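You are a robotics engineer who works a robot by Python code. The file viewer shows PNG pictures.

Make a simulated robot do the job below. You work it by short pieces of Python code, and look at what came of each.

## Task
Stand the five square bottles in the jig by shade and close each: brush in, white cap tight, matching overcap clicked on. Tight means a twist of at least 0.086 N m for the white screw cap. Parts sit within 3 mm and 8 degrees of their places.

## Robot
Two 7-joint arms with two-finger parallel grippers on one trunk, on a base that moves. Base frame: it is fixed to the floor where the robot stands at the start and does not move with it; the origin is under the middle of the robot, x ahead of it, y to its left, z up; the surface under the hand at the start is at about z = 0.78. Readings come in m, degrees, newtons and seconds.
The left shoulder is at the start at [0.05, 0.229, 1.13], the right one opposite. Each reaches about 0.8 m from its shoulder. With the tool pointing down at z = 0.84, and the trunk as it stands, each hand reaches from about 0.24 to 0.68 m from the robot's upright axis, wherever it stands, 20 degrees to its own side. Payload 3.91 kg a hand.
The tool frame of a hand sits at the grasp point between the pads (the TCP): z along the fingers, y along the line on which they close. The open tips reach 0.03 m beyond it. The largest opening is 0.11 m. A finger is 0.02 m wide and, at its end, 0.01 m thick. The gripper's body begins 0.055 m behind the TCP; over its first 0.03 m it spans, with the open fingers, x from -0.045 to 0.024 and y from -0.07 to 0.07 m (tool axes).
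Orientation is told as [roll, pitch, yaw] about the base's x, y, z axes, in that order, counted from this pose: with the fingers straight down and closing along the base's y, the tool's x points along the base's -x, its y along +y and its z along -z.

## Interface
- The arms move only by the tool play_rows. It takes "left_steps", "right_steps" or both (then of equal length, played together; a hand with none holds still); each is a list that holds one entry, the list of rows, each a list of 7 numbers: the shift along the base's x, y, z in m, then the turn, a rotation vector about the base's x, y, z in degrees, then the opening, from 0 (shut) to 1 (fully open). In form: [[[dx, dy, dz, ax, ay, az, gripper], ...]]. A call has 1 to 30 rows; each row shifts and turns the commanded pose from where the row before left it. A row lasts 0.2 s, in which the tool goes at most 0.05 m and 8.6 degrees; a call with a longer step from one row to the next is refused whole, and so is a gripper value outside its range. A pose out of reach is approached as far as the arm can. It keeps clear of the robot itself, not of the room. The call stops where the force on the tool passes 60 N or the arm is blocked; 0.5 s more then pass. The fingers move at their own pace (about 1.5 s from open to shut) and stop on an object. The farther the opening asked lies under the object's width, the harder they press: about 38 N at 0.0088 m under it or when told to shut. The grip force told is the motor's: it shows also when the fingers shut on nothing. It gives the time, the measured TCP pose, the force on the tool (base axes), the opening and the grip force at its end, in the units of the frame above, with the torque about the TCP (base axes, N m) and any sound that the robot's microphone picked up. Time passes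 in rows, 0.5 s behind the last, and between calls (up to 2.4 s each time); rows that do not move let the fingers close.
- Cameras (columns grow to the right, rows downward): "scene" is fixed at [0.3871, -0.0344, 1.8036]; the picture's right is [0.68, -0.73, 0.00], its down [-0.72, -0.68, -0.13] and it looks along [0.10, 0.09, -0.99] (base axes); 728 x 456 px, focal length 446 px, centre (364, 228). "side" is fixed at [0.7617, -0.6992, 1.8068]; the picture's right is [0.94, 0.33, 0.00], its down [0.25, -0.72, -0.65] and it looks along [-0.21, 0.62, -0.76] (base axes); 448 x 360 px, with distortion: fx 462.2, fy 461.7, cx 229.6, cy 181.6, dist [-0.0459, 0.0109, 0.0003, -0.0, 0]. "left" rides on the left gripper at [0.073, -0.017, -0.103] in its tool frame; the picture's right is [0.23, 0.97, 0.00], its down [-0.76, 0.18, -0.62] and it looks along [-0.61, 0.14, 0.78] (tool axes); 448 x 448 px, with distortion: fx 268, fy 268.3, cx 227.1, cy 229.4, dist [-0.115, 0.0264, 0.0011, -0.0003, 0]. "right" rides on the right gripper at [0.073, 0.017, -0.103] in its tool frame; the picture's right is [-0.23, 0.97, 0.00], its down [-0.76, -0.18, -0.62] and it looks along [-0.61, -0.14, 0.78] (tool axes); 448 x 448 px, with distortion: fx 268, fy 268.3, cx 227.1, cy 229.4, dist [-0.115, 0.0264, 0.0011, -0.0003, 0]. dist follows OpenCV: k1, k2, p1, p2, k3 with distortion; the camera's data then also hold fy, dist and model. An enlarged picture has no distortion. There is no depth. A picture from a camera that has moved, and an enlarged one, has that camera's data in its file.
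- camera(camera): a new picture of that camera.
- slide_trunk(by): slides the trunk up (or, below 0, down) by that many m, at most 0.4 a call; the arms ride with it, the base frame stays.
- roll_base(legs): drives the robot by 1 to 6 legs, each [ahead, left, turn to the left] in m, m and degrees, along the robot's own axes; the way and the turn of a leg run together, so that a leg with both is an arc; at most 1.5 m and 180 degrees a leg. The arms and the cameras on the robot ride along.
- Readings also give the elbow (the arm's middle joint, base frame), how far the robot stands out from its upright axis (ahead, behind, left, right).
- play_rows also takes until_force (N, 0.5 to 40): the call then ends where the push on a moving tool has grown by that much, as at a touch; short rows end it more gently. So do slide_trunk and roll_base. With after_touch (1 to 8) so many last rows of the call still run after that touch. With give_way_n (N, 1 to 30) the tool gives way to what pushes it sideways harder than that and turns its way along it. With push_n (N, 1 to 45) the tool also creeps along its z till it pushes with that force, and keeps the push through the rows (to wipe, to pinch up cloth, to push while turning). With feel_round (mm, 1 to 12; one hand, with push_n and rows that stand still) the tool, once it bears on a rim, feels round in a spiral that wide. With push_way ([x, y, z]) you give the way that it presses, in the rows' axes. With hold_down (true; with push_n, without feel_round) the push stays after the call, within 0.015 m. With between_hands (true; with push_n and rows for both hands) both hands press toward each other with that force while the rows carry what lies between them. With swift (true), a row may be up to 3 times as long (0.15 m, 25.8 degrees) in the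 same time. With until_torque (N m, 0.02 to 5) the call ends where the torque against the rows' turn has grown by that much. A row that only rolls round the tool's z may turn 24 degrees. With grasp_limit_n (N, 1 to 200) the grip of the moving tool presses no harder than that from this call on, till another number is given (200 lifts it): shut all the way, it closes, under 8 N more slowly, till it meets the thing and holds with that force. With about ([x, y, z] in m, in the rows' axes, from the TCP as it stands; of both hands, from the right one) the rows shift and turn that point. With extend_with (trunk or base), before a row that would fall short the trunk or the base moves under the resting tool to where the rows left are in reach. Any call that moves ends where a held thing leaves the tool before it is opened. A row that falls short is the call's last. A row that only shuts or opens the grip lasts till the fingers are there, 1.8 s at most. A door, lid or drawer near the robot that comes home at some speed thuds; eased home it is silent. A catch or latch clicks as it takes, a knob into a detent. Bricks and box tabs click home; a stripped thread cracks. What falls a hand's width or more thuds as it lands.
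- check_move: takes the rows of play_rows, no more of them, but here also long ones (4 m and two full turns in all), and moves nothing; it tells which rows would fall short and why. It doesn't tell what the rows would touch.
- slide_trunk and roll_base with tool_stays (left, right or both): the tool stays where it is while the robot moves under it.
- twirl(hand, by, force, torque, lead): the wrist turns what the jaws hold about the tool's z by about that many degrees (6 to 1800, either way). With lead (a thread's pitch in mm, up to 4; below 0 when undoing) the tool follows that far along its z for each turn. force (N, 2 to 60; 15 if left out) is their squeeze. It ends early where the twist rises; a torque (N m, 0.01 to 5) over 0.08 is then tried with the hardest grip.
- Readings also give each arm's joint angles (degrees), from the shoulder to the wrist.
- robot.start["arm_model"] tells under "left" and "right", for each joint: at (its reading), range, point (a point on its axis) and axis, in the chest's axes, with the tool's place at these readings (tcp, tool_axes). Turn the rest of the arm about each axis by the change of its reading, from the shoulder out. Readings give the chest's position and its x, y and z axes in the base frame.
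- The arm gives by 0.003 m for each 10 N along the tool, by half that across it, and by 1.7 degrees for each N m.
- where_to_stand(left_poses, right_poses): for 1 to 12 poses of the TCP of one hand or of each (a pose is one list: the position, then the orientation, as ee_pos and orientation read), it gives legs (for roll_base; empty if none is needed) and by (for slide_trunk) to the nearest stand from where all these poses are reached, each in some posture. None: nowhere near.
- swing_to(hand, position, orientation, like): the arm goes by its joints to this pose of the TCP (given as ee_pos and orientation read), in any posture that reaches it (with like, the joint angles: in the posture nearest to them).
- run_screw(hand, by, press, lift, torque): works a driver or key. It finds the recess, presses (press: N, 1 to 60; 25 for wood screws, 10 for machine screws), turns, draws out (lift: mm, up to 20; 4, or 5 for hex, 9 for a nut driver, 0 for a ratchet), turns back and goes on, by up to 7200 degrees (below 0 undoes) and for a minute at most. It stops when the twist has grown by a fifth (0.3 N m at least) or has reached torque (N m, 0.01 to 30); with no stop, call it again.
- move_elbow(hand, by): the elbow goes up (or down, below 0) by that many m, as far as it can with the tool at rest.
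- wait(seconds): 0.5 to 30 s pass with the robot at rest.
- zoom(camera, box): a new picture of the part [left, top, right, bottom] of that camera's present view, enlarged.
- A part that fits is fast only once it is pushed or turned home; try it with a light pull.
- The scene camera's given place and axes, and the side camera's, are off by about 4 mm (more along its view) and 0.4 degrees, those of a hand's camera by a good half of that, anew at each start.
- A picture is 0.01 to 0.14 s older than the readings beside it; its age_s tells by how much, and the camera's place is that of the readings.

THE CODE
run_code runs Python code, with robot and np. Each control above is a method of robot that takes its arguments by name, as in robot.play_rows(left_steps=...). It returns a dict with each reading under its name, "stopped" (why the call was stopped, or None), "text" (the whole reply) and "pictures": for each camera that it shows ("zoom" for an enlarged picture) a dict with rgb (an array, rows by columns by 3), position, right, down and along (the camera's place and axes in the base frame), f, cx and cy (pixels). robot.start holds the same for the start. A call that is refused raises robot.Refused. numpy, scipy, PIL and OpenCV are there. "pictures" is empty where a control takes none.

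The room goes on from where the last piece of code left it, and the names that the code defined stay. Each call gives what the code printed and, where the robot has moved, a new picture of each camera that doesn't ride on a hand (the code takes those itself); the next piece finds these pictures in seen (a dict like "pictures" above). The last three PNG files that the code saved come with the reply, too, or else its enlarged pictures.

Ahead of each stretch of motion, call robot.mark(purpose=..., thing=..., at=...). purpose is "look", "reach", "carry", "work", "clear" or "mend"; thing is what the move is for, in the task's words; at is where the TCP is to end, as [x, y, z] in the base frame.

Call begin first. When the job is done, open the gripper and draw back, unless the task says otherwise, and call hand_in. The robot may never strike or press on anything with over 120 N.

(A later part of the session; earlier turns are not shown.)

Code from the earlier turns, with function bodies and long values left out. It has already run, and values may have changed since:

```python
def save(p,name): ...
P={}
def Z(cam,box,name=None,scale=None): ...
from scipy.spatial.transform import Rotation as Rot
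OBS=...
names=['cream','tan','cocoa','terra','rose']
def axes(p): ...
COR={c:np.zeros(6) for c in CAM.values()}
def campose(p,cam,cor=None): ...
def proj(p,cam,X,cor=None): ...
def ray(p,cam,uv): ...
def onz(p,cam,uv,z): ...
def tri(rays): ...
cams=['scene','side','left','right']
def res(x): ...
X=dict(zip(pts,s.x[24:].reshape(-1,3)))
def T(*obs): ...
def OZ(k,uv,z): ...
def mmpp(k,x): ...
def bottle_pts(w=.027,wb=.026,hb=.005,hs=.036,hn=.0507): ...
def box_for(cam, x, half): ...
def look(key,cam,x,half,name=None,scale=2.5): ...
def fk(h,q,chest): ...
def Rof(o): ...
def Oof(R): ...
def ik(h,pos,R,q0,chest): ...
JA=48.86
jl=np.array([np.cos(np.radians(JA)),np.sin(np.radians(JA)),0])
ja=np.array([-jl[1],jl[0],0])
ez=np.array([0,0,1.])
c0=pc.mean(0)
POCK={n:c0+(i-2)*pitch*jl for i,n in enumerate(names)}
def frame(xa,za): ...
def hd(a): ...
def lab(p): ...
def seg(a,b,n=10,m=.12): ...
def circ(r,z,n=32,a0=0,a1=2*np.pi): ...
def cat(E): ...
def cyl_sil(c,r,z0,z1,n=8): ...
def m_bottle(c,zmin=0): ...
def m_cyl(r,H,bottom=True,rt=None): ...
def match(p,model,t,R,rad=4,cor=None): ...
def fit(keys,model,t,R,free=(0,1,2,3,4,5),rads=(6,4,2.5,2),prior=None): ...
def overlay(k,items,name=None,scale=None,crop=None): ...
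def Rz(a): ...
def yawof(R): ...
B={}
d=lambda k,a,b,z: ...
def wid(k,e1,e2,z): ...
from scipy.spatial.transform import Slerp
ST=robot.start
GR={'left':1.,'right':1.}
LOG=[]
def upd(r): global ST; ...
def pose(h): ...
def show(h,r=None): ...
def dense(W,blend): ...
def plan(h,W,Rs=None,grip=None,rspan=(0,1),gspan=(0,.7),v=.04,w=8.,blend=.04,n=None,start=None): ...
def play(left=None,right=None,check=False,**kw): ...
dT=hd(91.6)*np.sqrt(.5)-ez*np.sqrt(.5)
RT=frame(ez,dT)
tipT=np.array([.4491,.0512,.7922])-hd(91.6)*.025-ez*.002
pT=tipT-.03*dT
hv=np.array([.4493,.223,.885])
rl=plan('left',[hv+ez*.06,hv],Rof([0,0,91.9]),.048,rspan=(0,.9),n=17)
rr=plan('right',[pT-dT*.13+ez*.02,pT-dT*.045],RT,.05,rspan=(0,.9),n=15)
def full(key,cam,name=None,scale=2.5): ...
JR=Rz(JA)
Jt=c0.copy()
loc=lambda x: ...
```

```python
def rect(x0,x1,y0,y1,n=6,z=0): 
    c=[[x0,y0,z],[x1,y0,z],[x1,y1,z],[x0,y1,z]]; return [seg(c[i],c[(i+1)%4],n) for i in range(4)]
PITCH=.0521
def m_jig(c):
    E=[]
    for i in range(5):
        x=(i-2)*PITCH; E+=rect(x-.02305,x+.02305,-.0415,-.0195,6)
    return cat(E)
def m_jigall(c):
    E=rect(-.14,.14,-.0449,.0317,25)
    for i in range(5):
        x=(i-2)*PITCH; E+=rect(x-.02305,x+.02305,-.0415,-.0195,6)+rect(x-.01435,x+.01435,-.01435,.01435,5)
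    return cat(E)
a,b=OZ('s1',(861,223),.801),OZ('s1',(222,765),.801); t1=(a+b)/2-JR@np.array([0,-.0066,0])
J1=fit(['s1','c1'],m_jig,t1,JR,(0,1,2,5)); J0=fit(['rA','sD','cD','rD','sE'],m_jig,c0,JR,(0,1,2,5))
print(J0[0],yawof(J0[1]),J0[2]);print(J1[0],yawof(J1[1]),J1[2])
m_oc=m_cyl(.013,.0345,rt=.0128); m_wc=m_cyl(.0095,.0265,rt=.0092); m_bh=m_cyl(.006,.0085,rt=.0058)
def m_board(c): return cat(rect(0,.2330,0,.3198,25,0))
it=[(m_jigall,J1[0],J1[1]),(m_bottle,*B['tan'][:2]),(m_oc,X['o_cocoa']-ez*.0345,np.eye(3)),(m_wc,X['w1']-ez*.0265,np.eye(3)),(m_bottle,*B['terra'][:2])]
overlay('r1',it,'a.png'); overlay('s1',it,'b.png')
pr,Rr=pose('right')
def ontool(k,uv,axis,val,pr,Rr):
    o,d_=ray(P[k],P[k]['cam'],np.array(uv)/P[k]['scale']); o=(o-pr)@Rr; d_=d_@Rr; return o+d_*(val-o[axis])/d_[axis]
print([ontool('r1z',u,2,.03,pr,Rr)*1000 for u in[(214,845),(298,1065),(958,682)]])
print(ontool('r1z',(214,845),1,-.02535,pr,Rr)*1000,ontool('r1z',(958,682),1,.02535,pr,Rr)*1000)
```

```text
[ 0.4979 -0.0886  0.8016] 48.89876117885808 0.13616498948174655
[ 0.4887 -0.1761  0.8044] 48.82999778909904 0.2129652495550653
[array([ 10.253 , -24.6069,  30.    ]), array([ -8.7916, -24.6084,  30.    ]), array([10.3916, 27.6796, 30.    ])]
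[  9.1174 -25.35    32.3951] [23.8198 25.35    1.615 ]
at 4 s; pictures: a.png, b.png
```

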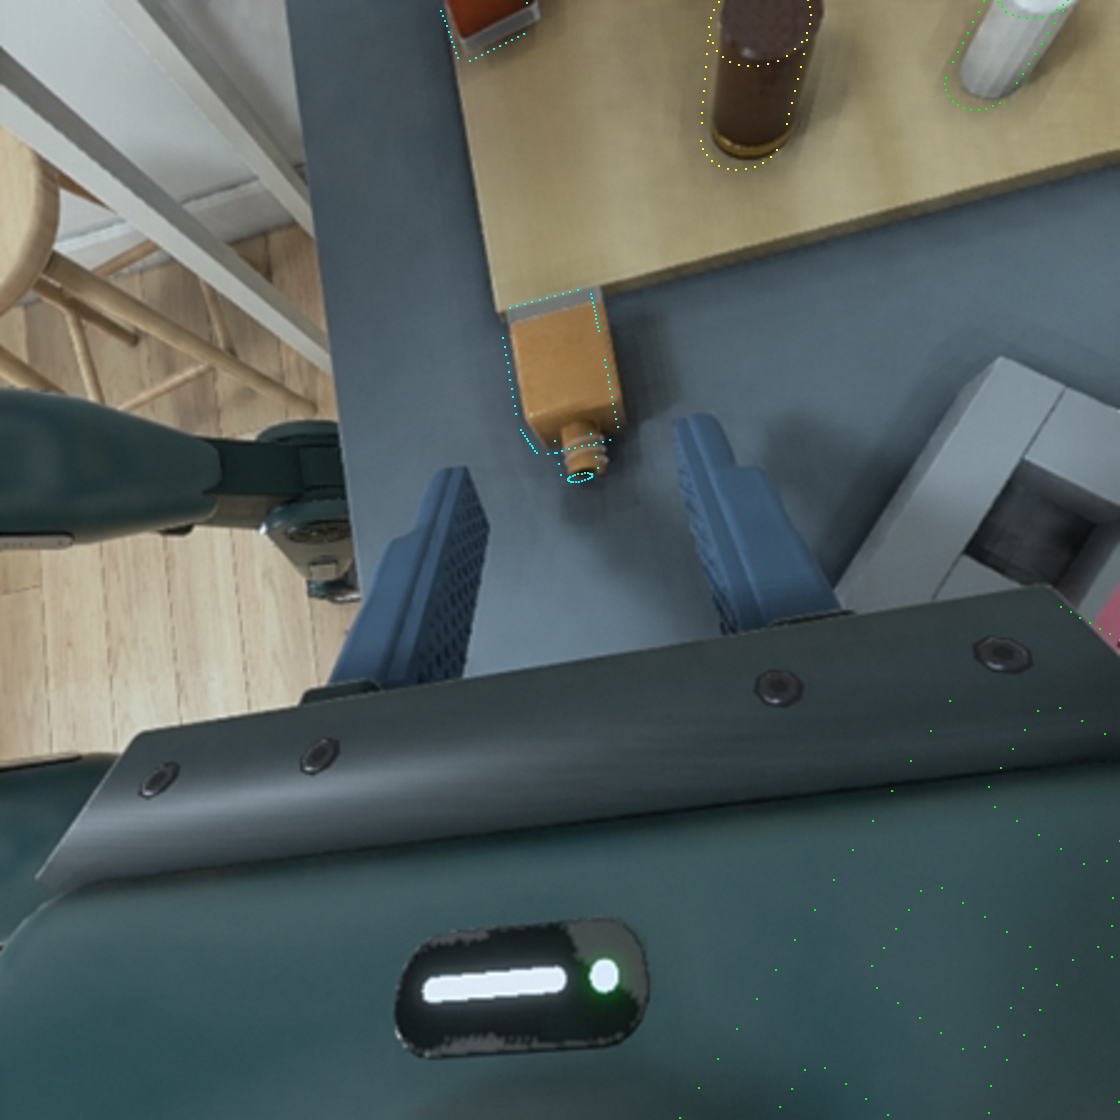

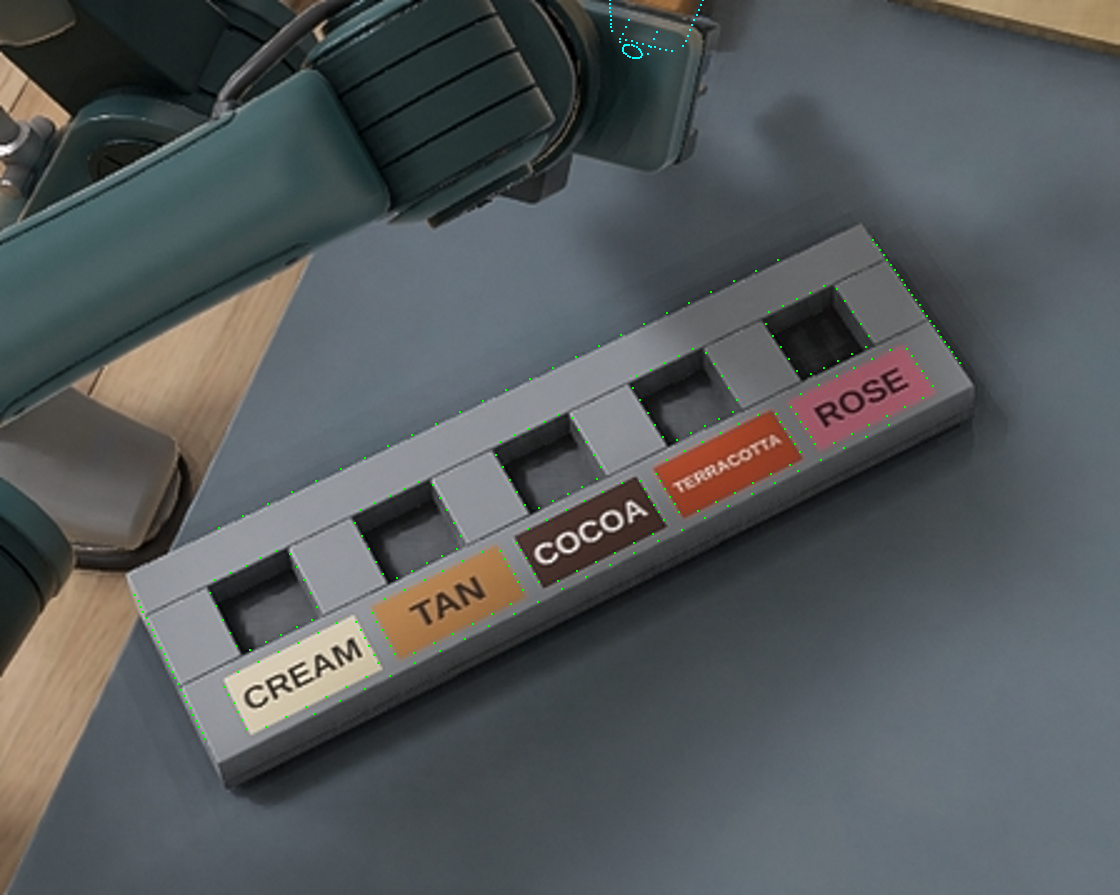

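```python
r=upd(robot.wait(seconds=1.5)); show('right'); print(r['text'][-400:])
look('s2','side',[.49,-.177,.80],.15); look('c2','scene',[.49,-.167,.80],.16)
J2=fit(['s2','c2'],m_jig,J1[0],J1[1],(0,1,2,5),rads=(10,6,4,2,2));print(J2[0],yawof(J2[1]),J2[2])
J2f=fit(['s2','c2'],m_jig,J2[0],J2[1]);print(J2f[0],J2f[1][:,2],J2f[2])
full('r2','right'); look('r2z','right',[.449,.028,.795],.045)
it[0]=(m_jigall,J2[0],J2[1]); overlay('r2',it,'a.png'); overlay('s2',it,'b.png');
```

```text
right t 5.5 [ 0.4508 -0.0277  0.8415] [0.0, 44.9, -88.5] F [-1.2, 0.7, -1.0] M [-0.04, 0.02, 0.03] w 0.0507 0.1 q [ 62  38 -80  96 -81  50 -47] stop: None
, 0.03]
right_gripper_width: 0.0507
right_gripper_force: 0.1
right_joint angles: [62.0, 37.8, -80.1, 96.0, -81.3, 49.6, -47.2]
right_elbow: [0.2779, -0.4014, 1.012]
trunk travel left (down, up): [-0.35, 0.153]
robot x, y, heading: [-0.0038, -0.0012, 0.0]
stands out: [0.55, 0.295, 0.507, 0.469]
chest position: [-0.0003, 0.0002, 1.1291]
chest axes: [[1.0, 0.0, 0.0], [0.0, 1.0, 0.0], [0.0, 0.0, 1.0]]
[ 0.4892 -0.1798  0.8068] 48.63775457141004 0.25039933933179104
[ 0.4892 -0.1799  0.8061] [-0.012   0.0172  0.9998] 0.22262920126465305
at 5 s; pictures: scene, side, a.png, b.png
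```

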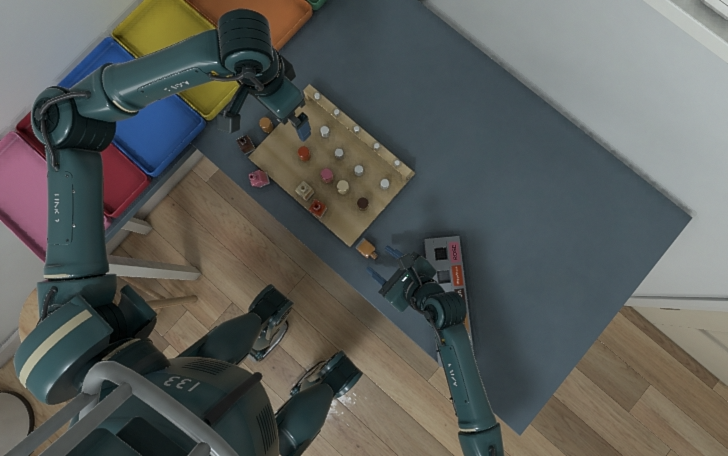

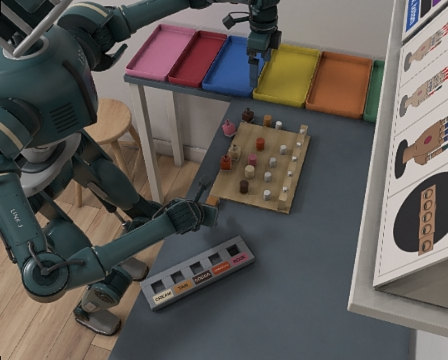

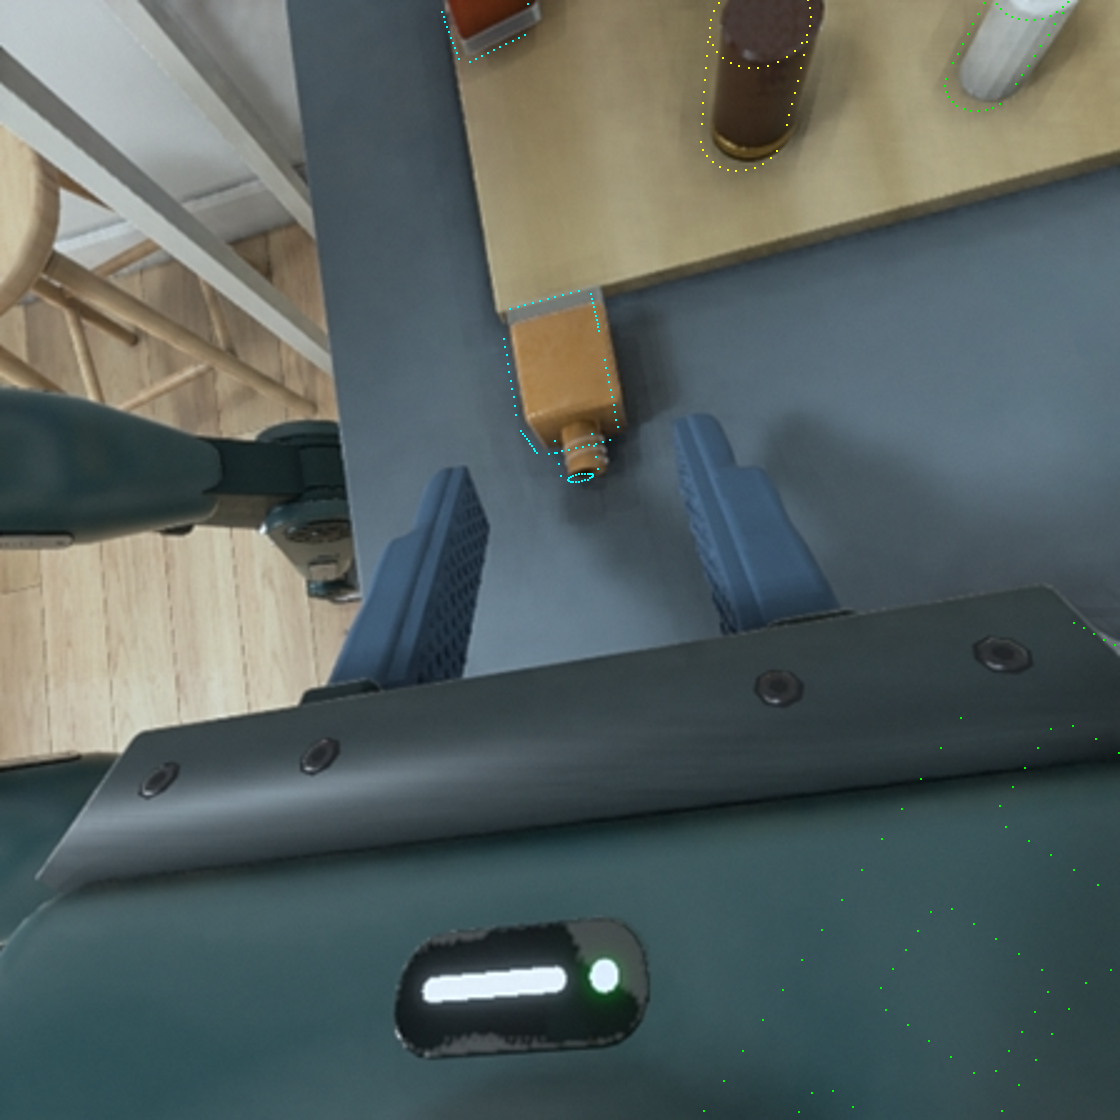

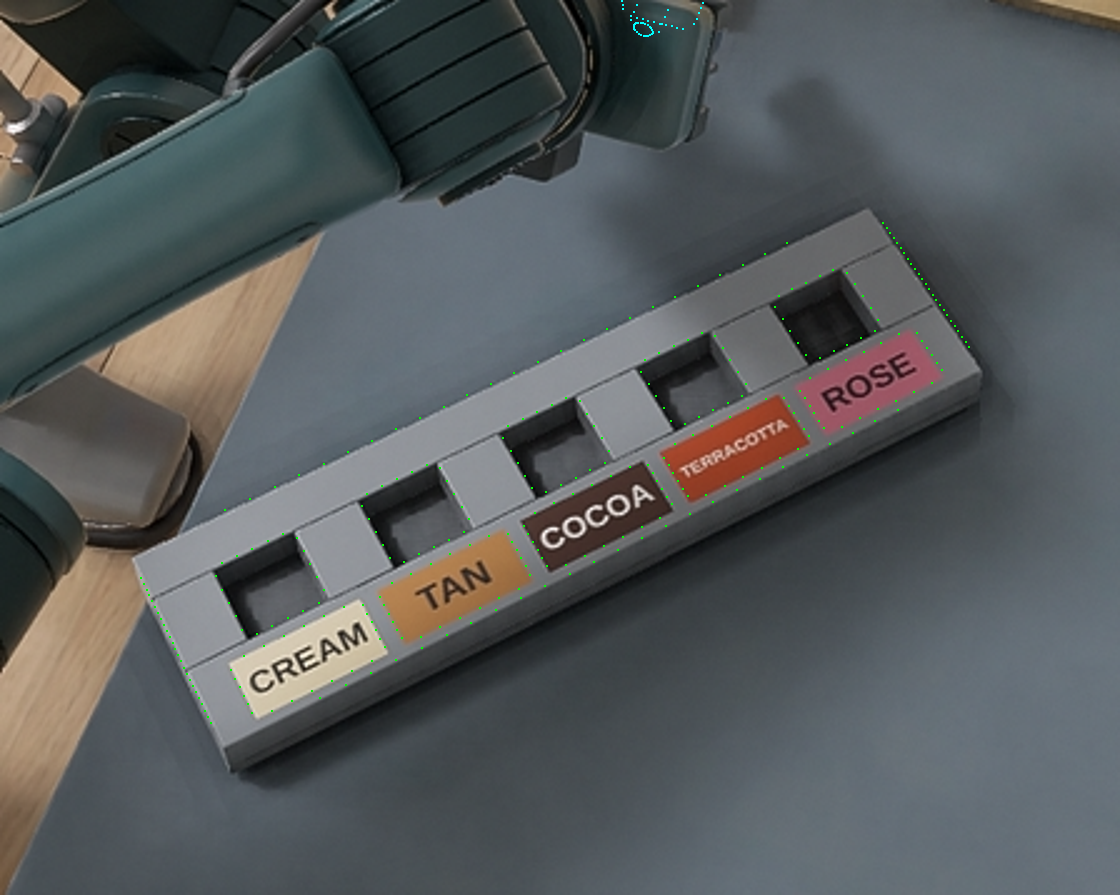

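```python
look('s3','side',[.49,-.177,.80],.15); look('c3','scene',[.49,-.167,.80],.16)
print([np.abs(P[a]['rgb'].astype(float)-P[b]['rgb']).mean() for a,b in(('s2','s3'),('c2','c3'),('c1','c2'))],[P[k]['age_s'] for k in('s1','c1','s2','c2','s3','c3')])
for k in('s1','c1','s2','c2','s3','c3'):
    f=fit([k],m_jig,J2[0]*[1,1,0]+[0,0,.8016],J1[1],(0,1,5),rads=(12,8,6,4,2,2)); print(k,f[0],yawof(f[1]),f[2])
overlay('c3',[(m_jigall,f[0],f[1])],'a.png');overlay('s3',[(m_jigall,f[0],f[1])],'b.png');
```

```text
[np.float64(0.7975712456770417), np.float64(0.8004446211683054), np.float64(3.340379193175246)] [0.107, 0.116, 0.104, 0.114, 0.104, 0.114]
s1 [ 0.491  -0.1772  0.8016] 48.71875073984071 0.08056307484448665
c1 [ 0.4877 -0.1782  0.8016] 49.02447430863238 0.18784106687844762
s2 [ 0.4868 -0.1787  0.8016] 51.22907301065034 0.35477739727062096
c2 [ 0.4906 -0.1802  0.8016] 48.68270015802042 0.16076657546550566
s3 [ 0.4868 -0.1787  0.8016] 51.22568911518737 0.36477625009347464
c3 [ 0.4906 -0.1802  0.8016] 48.6818830116259 0.15905222706316383
at 5 s; pictures: a.png, b.png
```

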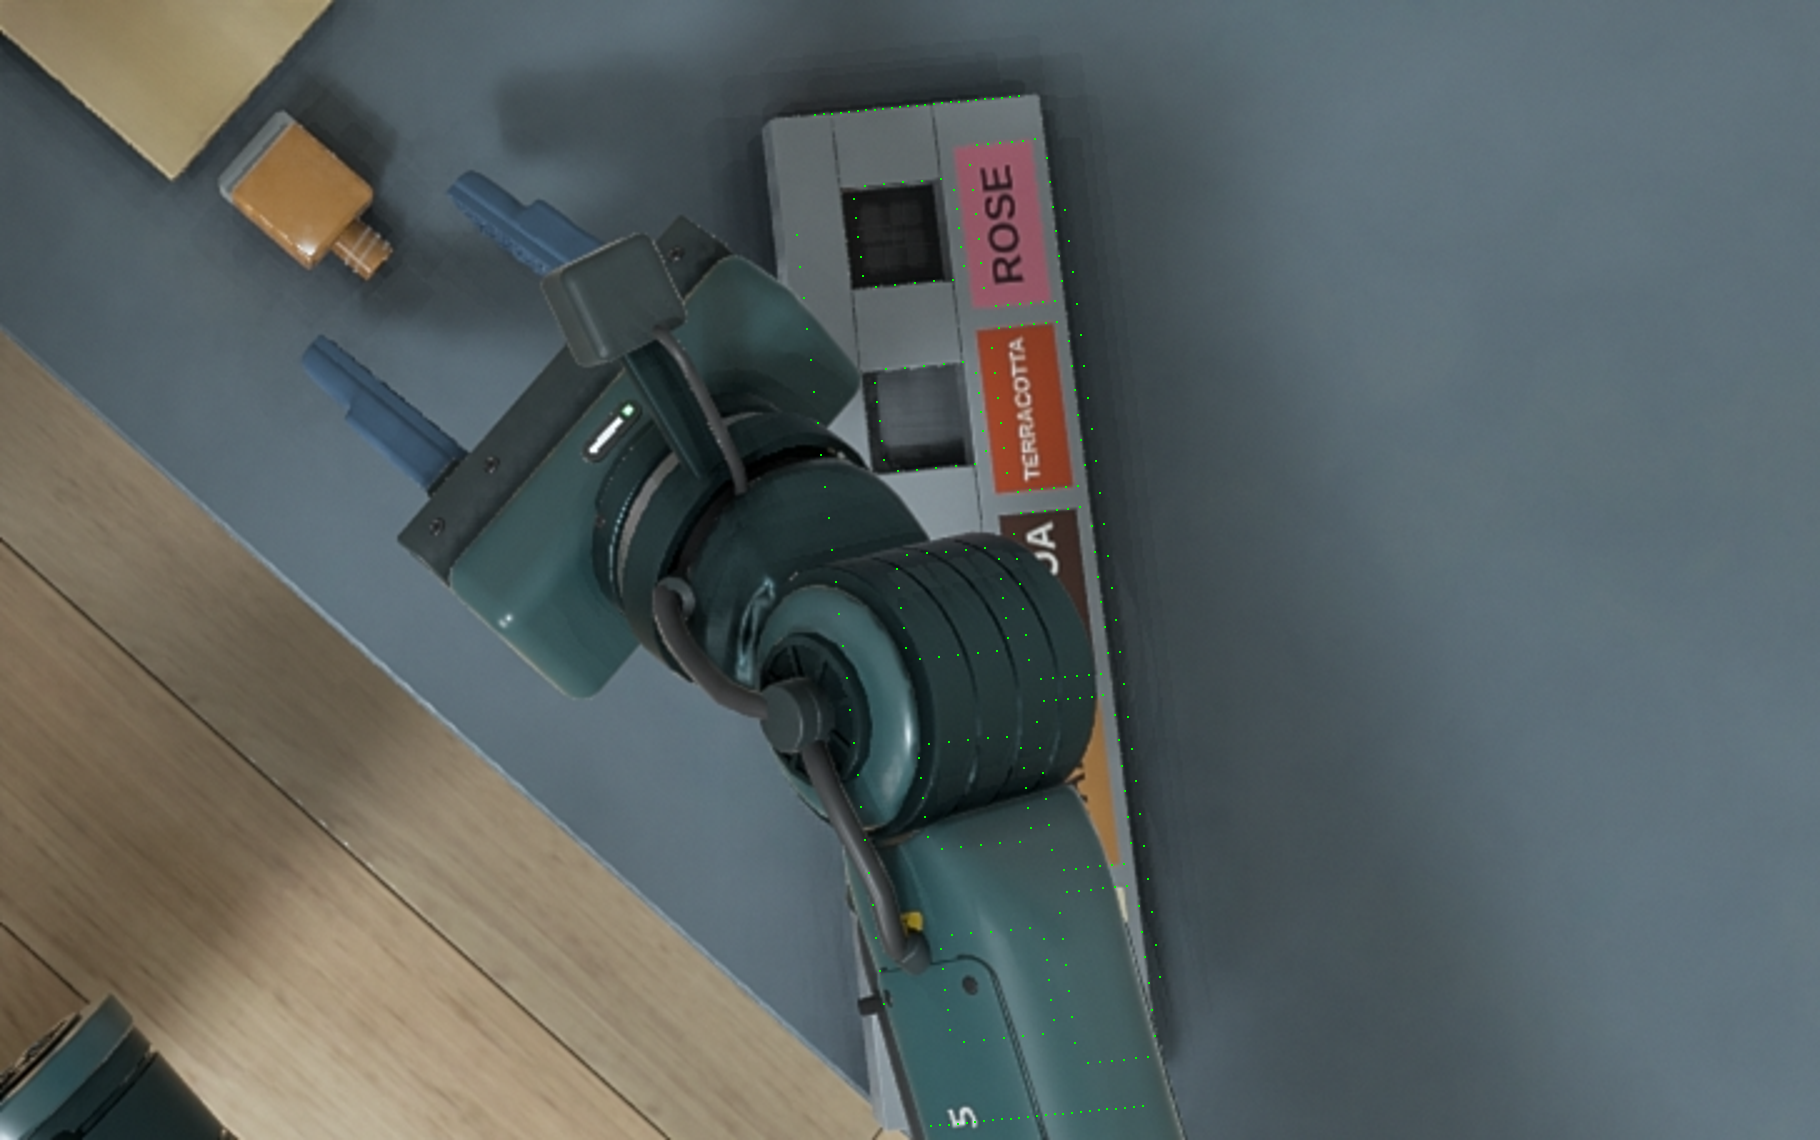

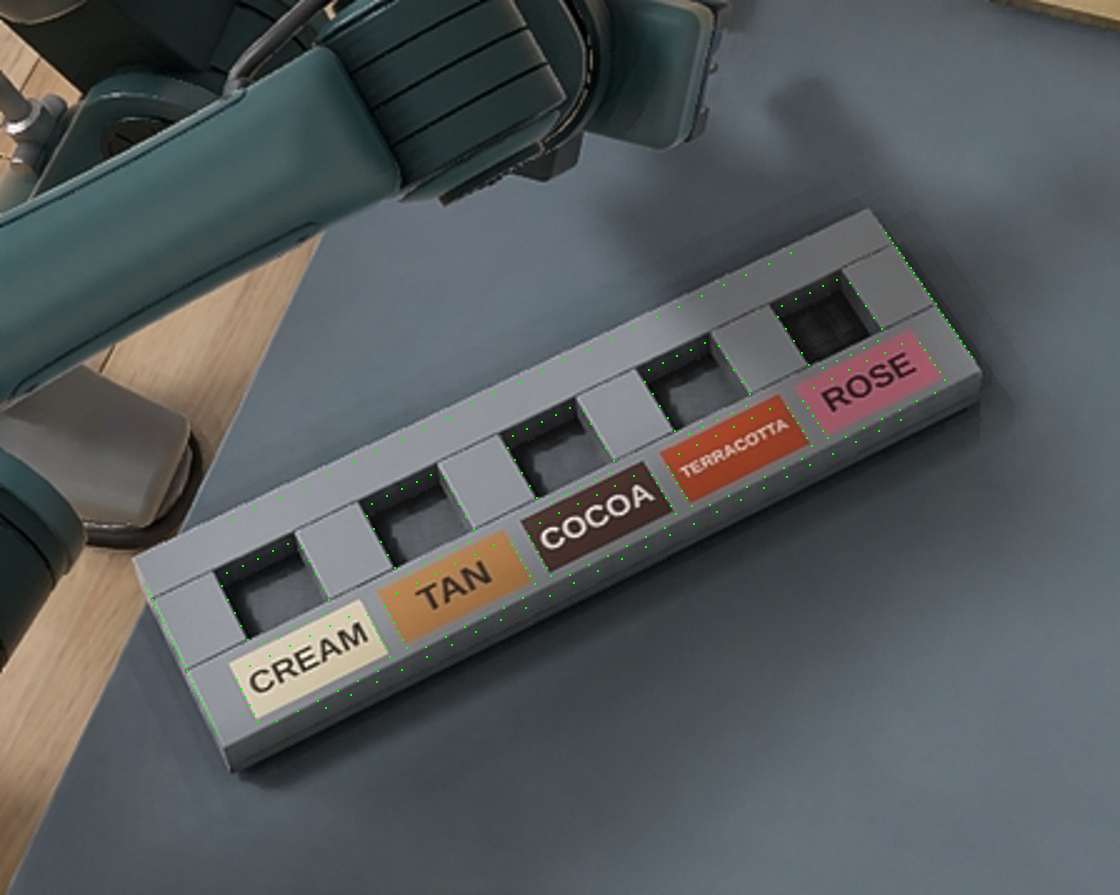

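```python
q=np.array([OZ('s3',u,.8014) for u in[(867,208),(981,371),(228,747),(133,560)]]); print(q, OZ('c3',(771,119),.8014),OZ('c3',(1038,94),.8014))
t2=q.mean(0)-JR@np.array([0,-.0066,0])
J2=fit(['s3','c3'],m_jig,t2,JR,(0,1,2,5),rads=(3,2,2));print(J2[0],yawof(J2[1]),J2[2])
def m_board(c): return cat([seg([0,0,0],[0,.32,0],40,.02),seg([0,0,0],[.2,0,0],30,.02),seg([0,.32,0],[.2,.32,0],30,.02)])
OBJ={}
def add(n,model,t,R,free,cls=None,views=()): OBJ[n]=dict(model=model,t=np.array(t,float),R=R,free=list(free),cls=cls,views=set(views))
old=['sA','sB','sC','cA','cB','cC','cE','lA','lB','lC','lD','rB']
for n in names:
    add('B'+n,m_bottle,*B[n][:2],(0,1,2,5) if n not in('rose','tan') else range(6),'bottle',old)
    add('O'+n,m_oc,X['o_'+n]-ez*.0345,np.eye(3),(0,1,2),'oc',old)
for i in range(1,6):
    add(f'W{i}',m_wc,X[f'w{i}']-ez*.0265,np.eye(3),(0,1,2),'wc',old); add(f'H{i}',m_bh,X[f'b{i}']-ez*.0085,np.eye(3),(0,1,2),'bh',['sC','cC','lB','rB'])
add('board',m_board,X['NR'],Rz(1.95),(0,1,2,5),None,old+['r2','r2z','rC'])
add('J0',m_jig,*J0[:2],(0,1,2,5),'jig',['rA','sD','cD','rD','sE']); add('J',m_jig,*J2[:2],(0,1,2,5),'jig',['s3','c3'])
OBJ['Btan']['views']={'sB','rC','rB','r2z','c3','cB'}
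for n in('Ocream','Orose','Oterra'): OBJ[n]['views']-={'lC'}
for n in('Ocream','Ococoa','Orose','Oterra'): OBJ[n]['zg']='ocb'
for n in('W1','W2','W3','W4'): OBJ[n]['zg']='wcb'
for i in range(1,6): OBJ[f'H{i}']['zg']='bh'
OBJ['J0']['zg']=OBJ['J']['zg']='jig'; OBJ['Bcream']['zg']=OBJ['Bterra']['zg']='bb'
OBJ['Ococoa']['views']|={'r2'}; OBJ['W1']['views']|={'r2'}; OBJ['W1']['views']-={'rB'}; OBJ['H1']['views']-={'rB','lB'};OBJ['H2']['views']-={'rB'}
SH={c:np.zeros(2) for c in('bottle','oc','wc','bh','jig')}
def shaped(n):
    o=OBJ[n]; s=SH.get(o['cls'],np.zeros(2)); S=np.array([1+s[0],1+s[0],1+s[1]])
    def f(c):
        L,T_=o['model'](c/S); return L*S,T_
    return f
def adjust(rad,radk={},extra=None):
    Ms=[]
    for n,o in OBJ.items():
        for k in o['views']:
            L,U,N=match(P[k],shaped(n),o['t'],o['R'],radk.get(k,rad))
            if len(L)>3: Ms.append((n,k,L,U,N))
    on=list(OBJ); off={}; i=24
    for n in on: off[n]=i; i+=len(OBJ[n]['free'])
    for c in SH: off['#'+c]=i; i+=2
    sts=sorted({(P[k]['cam'],tuple(P[k]['position'])) for n,k,*_ in Ms if P[k]['cam'] in('left','right')})
    for s_ in sts: off[s_]=i; i+=6
    x0=np.zeros(i); x0[:24]=np.concatenate([COR[c] for c in cams])*1000
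    def un(x):
        cor={c:x[6*j:6*j+6]*1e-3 for j,c in enumerate(cams)}; ps={}
        for n in on:
            o=OBJ[n]; v=np.zeros(6); v[o['free']]=x[off[n]:off[n]+len(o['free'])]; ps[n]=(o['t']+v[:3]*1e-3,Rot.from_rotvec(v[3:]*.01).as_matrix()@o['R'])
        return cor,ps
    def blk(x,cor,ps,m):
        n,k,L,U,N=m; o=OBJ[n]; p=P[k]; c=p['cam']
        if o['cls']: s=x[off['#'+o['cls']]:][:2]*.01; L=L*[1+s[0],1+s[0],1+s[1]]
        cc={c:cor[c]+(x[off[(c,tuple(p['position']))]:][:6]*1e-3 if c in('left','right') else 0)}
        return ((proj(p,c,L@ps[n][1].T+ps[n][0],cc)-U)*N).sum(1)
    def pri(x,cor,ps):
        r=[cor[c]/((1 if c in('scene','side') else .55)*np.array([.003,.003,.005,.005,.005,.005])) for c in cams]
        for g in {o.get('zg') for o in OBJ.values()}-{None}:
            z=np.array([ps[n][0][2] for n in on if OBJ[n].get('zg')==g]); r.append((z-z.mean())/.00005)
        for s_ in sts: r.append(x[off[s_]:][:6]/np.array([.15,.15,.15,.7,.7,.7]))
        for c in SH: r.append((x[off['#'+c]:][:2]*.01+SH[c])/.03)
        r.append(x[24:]*.01)
        if extra: r.append(extra(cor))
        return np.concatenate(r)
    x=x0
    for it_ in range(4):
        cor,ps=un(x); rs=[blk(x,cor,ps,m) for m in Ms]; rp=pri(x,cor,ps)
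        st=np.r_[0,np.cumsum([len(r) for r in rs])]; r=np.concatenate(rs); Jm=np.zeros((len(r),len(x))); Jp=np.zeros((len(rp),len(x)))
        deps=[]
        for n,k,*_ in Ms:
            c=P[k]['cam']; dd=set(range(6*cams.index(c),6*cams.index(c)+6))|set(range(off[n],off[n]+len(OBJ[n]['free'])))
            if OBJ[n]['cls']: dd|={off['#'+OBJ[n]['cls']],off['#'+OBJ[n]['cls']]+1}
            if c in('left','right'): dd|=set(range(off[(c,tuple(P[k]['position']))],off[(c,tuple(P[k]['position']))]+6))
            deps.append(dd)
        for j in range(len(x)):
            y=x.copy(); y[j]+=1e-3; c2,p2=un(y); Jp[:,j]=(pri(y,c2,p2)-rp)/1e-3
            for mi,m in enumerate(Ms):
                if j in deps[mi]: Jm[st[mi]:st[mi+1],j]=(blk(y,c2,p2,m)-rs[mi])/1e-3
        dx=np.zeros(len(x))
        for _ in range(8):
            w=1/(1+((r+Jm@dx)/(.6 if rad<3 else 1.5))**2)/1.0**2
            H=(Jm*w[:,None]).T@Jm+Jp.T@Jp; dx=-np.linalg.solve(H,(Jm*w[:,None]).T@r+Jp.T@rp)
        x=x+dx
        if np.abs(dx).max()<.2 or it_==1: break
    cor,ps=un(x)
    for c in cams: COR[c]=cor[c]
    for n in on: OBJ[n]['t'],OBJ[n]['R']=ps[n]
    for c in SH: SH[c]=(1+SH[c])*(1+x[off['#'+c]:][:2]*.01)-1
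    return np.median(np.abs(r+Jm@dx)),np.sqrt(np.diag(np.linalg.inv(H))),off,{s_:x[off[s_]:][:6] for s_ in sts}
import time; t0=time.time()
for rad,rk in((3,{'r2':7,'r2z':16}),(3,{'r2':4,'r2z':8}),(2,{'r2z':4}),(2,{})):
    e,sd,off,stx=adjust(rad,rk); print(e,time.time()-t0)
def report():
    for j,c in enumerate(cams): print(c,COR[c][:3]*1000,np.degrees(COR[c][3:]),'sd',sd[6*j:6*j+3].round(2))
    print({c:v.round(3).tolist() for c,v in SH.items()})
    for n,o in OBJ.items(): print(n,o['t'],round(yawof(o['R']),2),sd[off[n]:off[n]+3].round(2))
report(); print(stx.values())
items=lambda ns=None:[(shaped(n),OBJ[n]['t'],OBJ[n]['R']) for n in (ns or OBJ)]
overlay('r2',items(),'a.png'); overlay('r2z',items(),'b.png');
```

```text
[[ 0.5561 -0.0521  0.8014]
 [ 0.6141 -0.1027  0.8014]
 [ 0.4301 -0.3119  0.8014]
 [ 0.3722 -0.2627  0.8014]] [ 0.5567 -0.0515  0.8014] [ 0.6142 -0.102   0.8014]
[ 0.4876 -0.1775  0.8016] 48.64022601509318 0.1223060793677147
0.3176452335032238 2.283062219619751
0.31511780450202825 4.12899112701416
0.26997405467578317 5.9041831493377686
0.2664788880870985 7.514631271362305
scene [-2.0504  1.835   1.5777] [ 0.1587 -0.3623  0.0087] sd [0.84 0.99 1.39]
side [0.5864 1.2906 0.8521] [-0.0082 -0.2307  0.1955] sd [1.4  0.93 1.31]
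left [-1.6356  0.6842  4.4593] [-0.0931  0.3206  0.0288] sd [0.57 0.59 1.41]
right [-2.1379  1.7983  1.1292] [ 0.0647 -0.1434  0.2053] sd [0.71 0.58 1.25]
{'bottle': [0.009, -0.029], 'oc': [0.008, -0.05], 'wc': [0.005, -0.074], 'bh': [0.008, -0.013], 'jig': [-0.001, 0.0]}
Bcream [0.451  0.2222 0.788 ] 1.51 [0.68 0.58 1.27]
Ocream [0.5171 0.1644 0.7874] 0.0 [0.64 0.58 1.27]
Btan [0.4506 0.0504 0.7921] 1.56 [0.59 0.58 1.28]
Otan [0.5031 0.401  0.7797] 0.0 [0.85 0.6  1.3 ]
Bcocoa [0.4362 0.4014 0.7806] -17.73 [0.85 0.6  1.3 ]
Ococoa [0.5191 0.1043 0.7873] 0.0 [0.61 0.58 1.27]
Bterra [0.4417 0.172  0.7879] 11.07 [0.64 0.58 1.27]
Oterra [0.5131 0.2844 0.7874] 0.0 [0.73 0.58 1.27]
Brose [0.4053 0.3167 0.7844] -29.47 [0.76 0.59 1.29]
Orose [0.5115 0.2102 0.7874] 0.0 [0.67 0.58 1.27]
W1 [0.5882 0.1006 0.7877] 0.0 [0.61 0.6  1.27]
H1 [0.635  0.1083 0.8317] 0.0 [0.62 0.62 1.28]
W2 [0.5711 0.1661 0.7877] 0.0 [0.65 0.59 1.27]
H2 [0.6331 0.1682 0.8317] 0.0 [0.66 0.62 1.28]
W3 [0.569  0.2261 0.7877] 0.0 [0.69 0.59 1.27]
H3 [0.6311 0.2282 0.8317] 0.0 [0.7  0.62 1.28]
W4 [0.585  0.2878 0.7877] 0.0 [0.74 0.6  1.27]
H4 [0.6291 0.2882 0.8317] 0.0 [0.74 0.62 1.28]
W5 [0.5423 0.3955 0.7798] 0.0 [0.84 0.61 1.3 ]
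H5 [0.6271 0.3482 0.8317] 0.0 [0.8  0.62 1.28]
board [0.4292 0.0612 0.7869] 1.91 [0.59 0.58 1.27]
J0 [ 0.4991 -0.0894  0.8013] 48.8 [0.58 0.58 1.27]
J [ 0.4888 -0.1782  0.8013] 48.53 [0.61 0.59 1.27]
dict_values([array([-0.0135,  0.0057,  0.0133, -0.1053,  0.3626,  0.0325]), array([0.012 , 0.014 , 0.0072, 0.1544, 0.0156, 0.3515]), array([-0.0296,  0.0009, -0.0039, -0.0812, -0.1778, -0.1193])])
at 5 s; pictures: a.png, b.png
```

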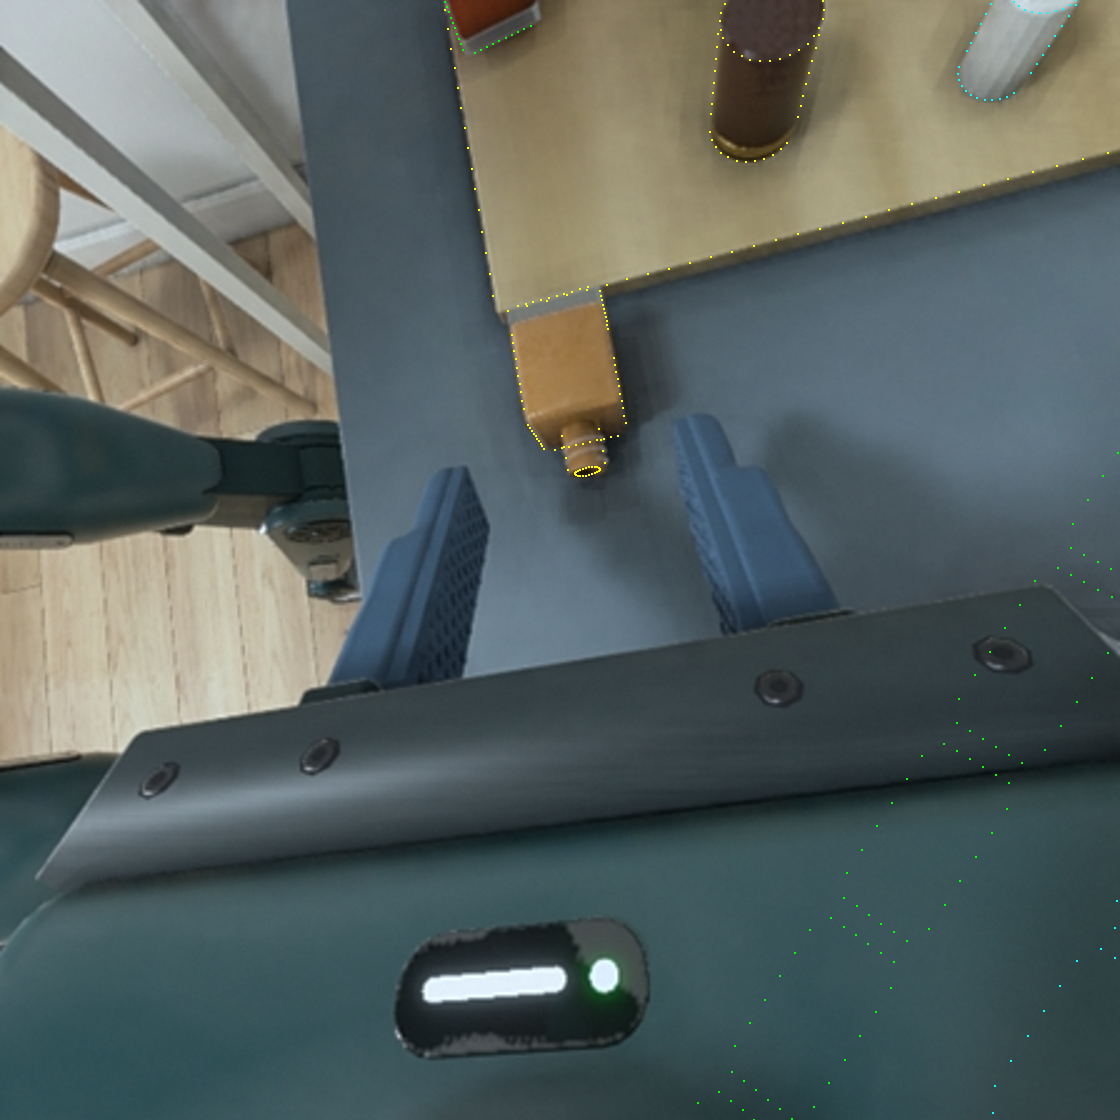

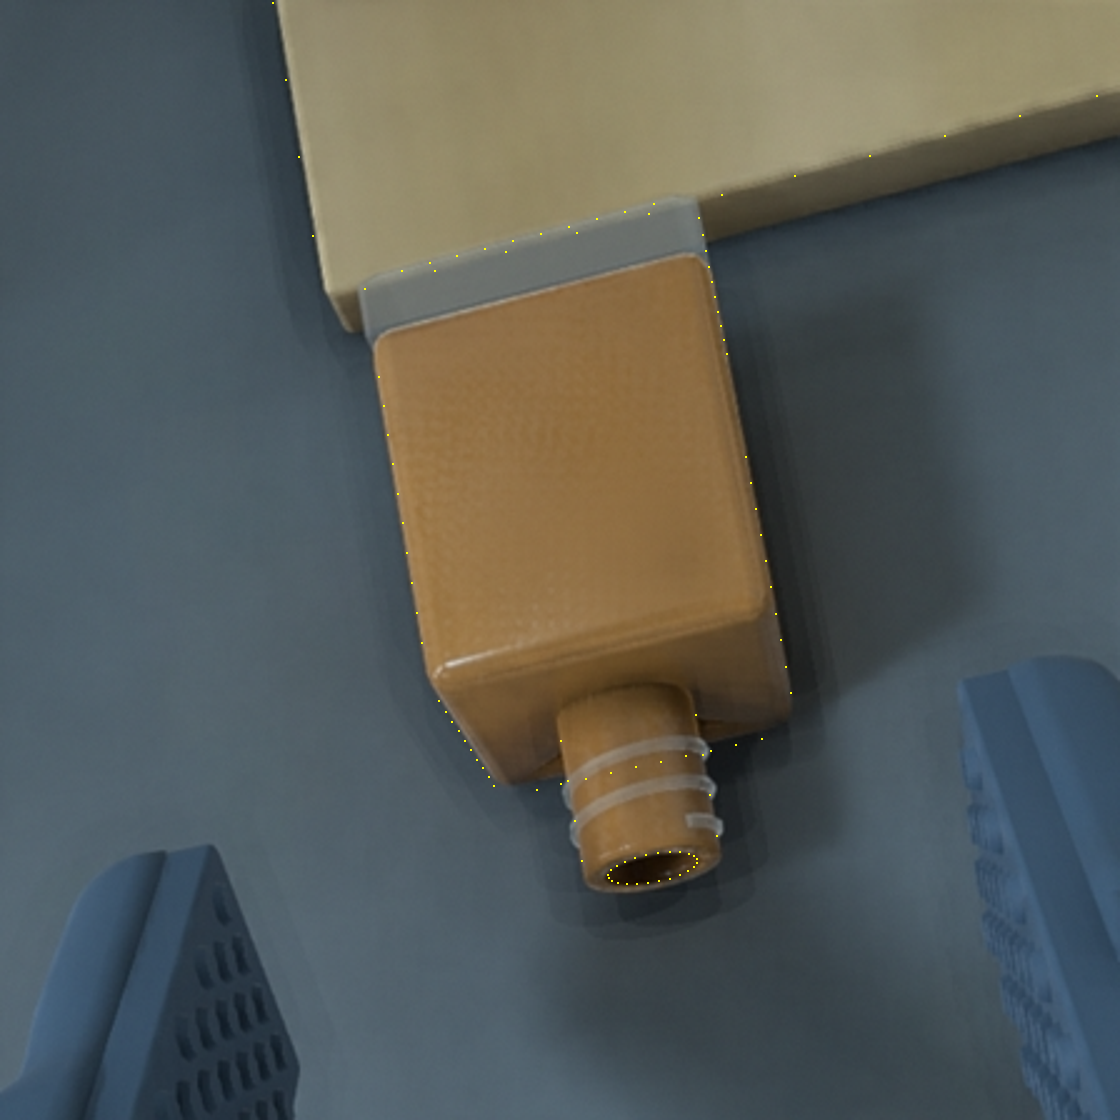

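```python
print([ontool('r2z',u,2,.03,*pose('right'))*1000 for u in[(214,845),(298,1065),(958,682)]])
def setjig():
    global jl,ja,JA,POCK
    o=OBJ['J']; jl,ja=o['R'][:,0],o['R'][:,1]; JA=yawof(o['R']); POCK={n:o['t']+(i-2)*PITCH*(1+SH['jig'][0])*jl for i,n in enumerate(names)}
setjig(); print(POCK, OBJ['Btan']['R'])
chest=np.array(ST['chest position']); qn=np.array(ST['right_joint angles'])
for az in (JA,JA+90):
    d2=hd(az)*np.sqrt(.5)-ez*np.sqrt(.5); Rq=frame(-ez,d2); pq=POCK['tan']+ez*.01-.03*d2
    for q0 in (qn*[1,1,1,1,1,1,0]+[0,0,0,0,0,0,-150],np.array([90,60,-110,115,-110,40,-150]),qn*[1,1,1,1,1,1,0]+[0,0,0,0,0,0,80]):
        q,e=ik('right',pq,Rq,q0,chest); print('   place',round(az),q.round(0),round(e,1),fk('right',q,chest)[2][3])
    print(robot.check_move(right_steps=[plan('right',[pT,pT+ez*.1,pq+ez*.08,pq],Rq,rspan=(.25,.9),n=30).tolist()])['text'])
```

```text
[array([  8.577 , -25.4996,  30.    ]), array([-10.3682, -25.5285,  30.    ]), array([ 8.5486, 26.5672, 30.    ])]
{'cream': array([ 0.4199, -0.2562,  0.8013]), 'tan': array([ 0.4543, -0.2172,  0.8013]), 'cocoa': array([ 0.4888, -0.1782,  0.8013]), 'terra': array([ 0.5233, -0.1392,  0.8013]), 'rose': array([ 0.5577, -0.1001,  0.8013])} [[ 0.9996 -0.01    0.0271]
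 [ 0.0273  0.0212 -0.9994]
 [ 0.0094  0.9997  0.0214]]
   place 49 [ 102.   67. -138.  116. -112.   10. -170.] 0.0 [ 0.1823 -0.5094  1.1428]
   place 49 [ 102.   67. -138.  116. -112.   10. -170.] 0.0 [ 0.1823 -0.5094  1.1428]
   place 49 [  40.   72.  -65.  116. -106.   31.  170.] 0.0 [ 0.1283 -0.5182  1.0481]
every row is in reach
   place 139 [  68.   15. -145.    4. -162. -113. -145.] 105.6 [ 0.3228 -0.3005  0.9996]
   place 139 [  68.   15. -145.    4. -162. -113. -145.] 105.6 [ 0.3228 -0.3005  0.9996]
   place 139 [ 68.  38. -80.  58. -64. 100.  61.] 0.0 [ 0.2899 -0.4021  1.0354]
every row is in reach
at 5 s; pictures: scene, side
```

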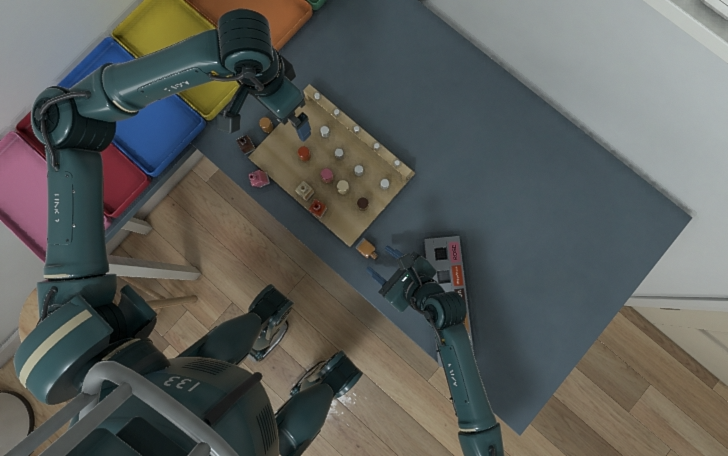

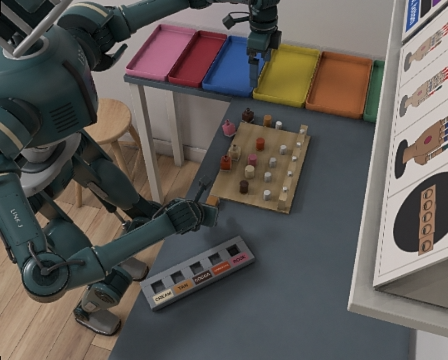

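```python
def shut(rows,pause=1):
    rows=np.array(rows); z=np.zeros((pause+1,7)); z[:pause,6]=rows[-1,6]; return np.r_[rows,z]
dT=hd(91.56)*np.sqrt(.5)-ez*np.sqrt(.5); RT=frame(ez,dT); tb=np.array([.4508,.0504,.7925]); tipT=tb-hd(91.56)*.025-ez*.002; pT=tipT-.03*dT
robot.mark(purpose='reach',thing='tan bottle',at=pT.tolist())
play(right=shut(plan('right',[pT],RT,.042,v=.015)),grasp_limit_n=25); print(pT,Oof(RT))
look('r3z','right',[.449,.028,.795],.04); look('c4','scene',[.449,.028,.795],.04,scale=2)
overlay('r3z',items(['Btan','board']),'a.png'); overlay('c4',items(['Btan','board']),'b.png');
```

```text
right t 7.8 [0.4518 0.0033 0.8129] [0.0, 44.9, -88.5] F [-0.2, -0.3, 0.0] M [0.0, 0.02, -0.01] w 0.0271 22.0 q [ 60  32 -82  91 -84  47 -47] stop: None
  >> right joints allow a turn about the tool's z of: [290.0, -120.0]
[0.4521 0.0042 0.8117] [  0.    45.   -88.44]
at 8 s; pictures: scene, side, a.png, b.png
```

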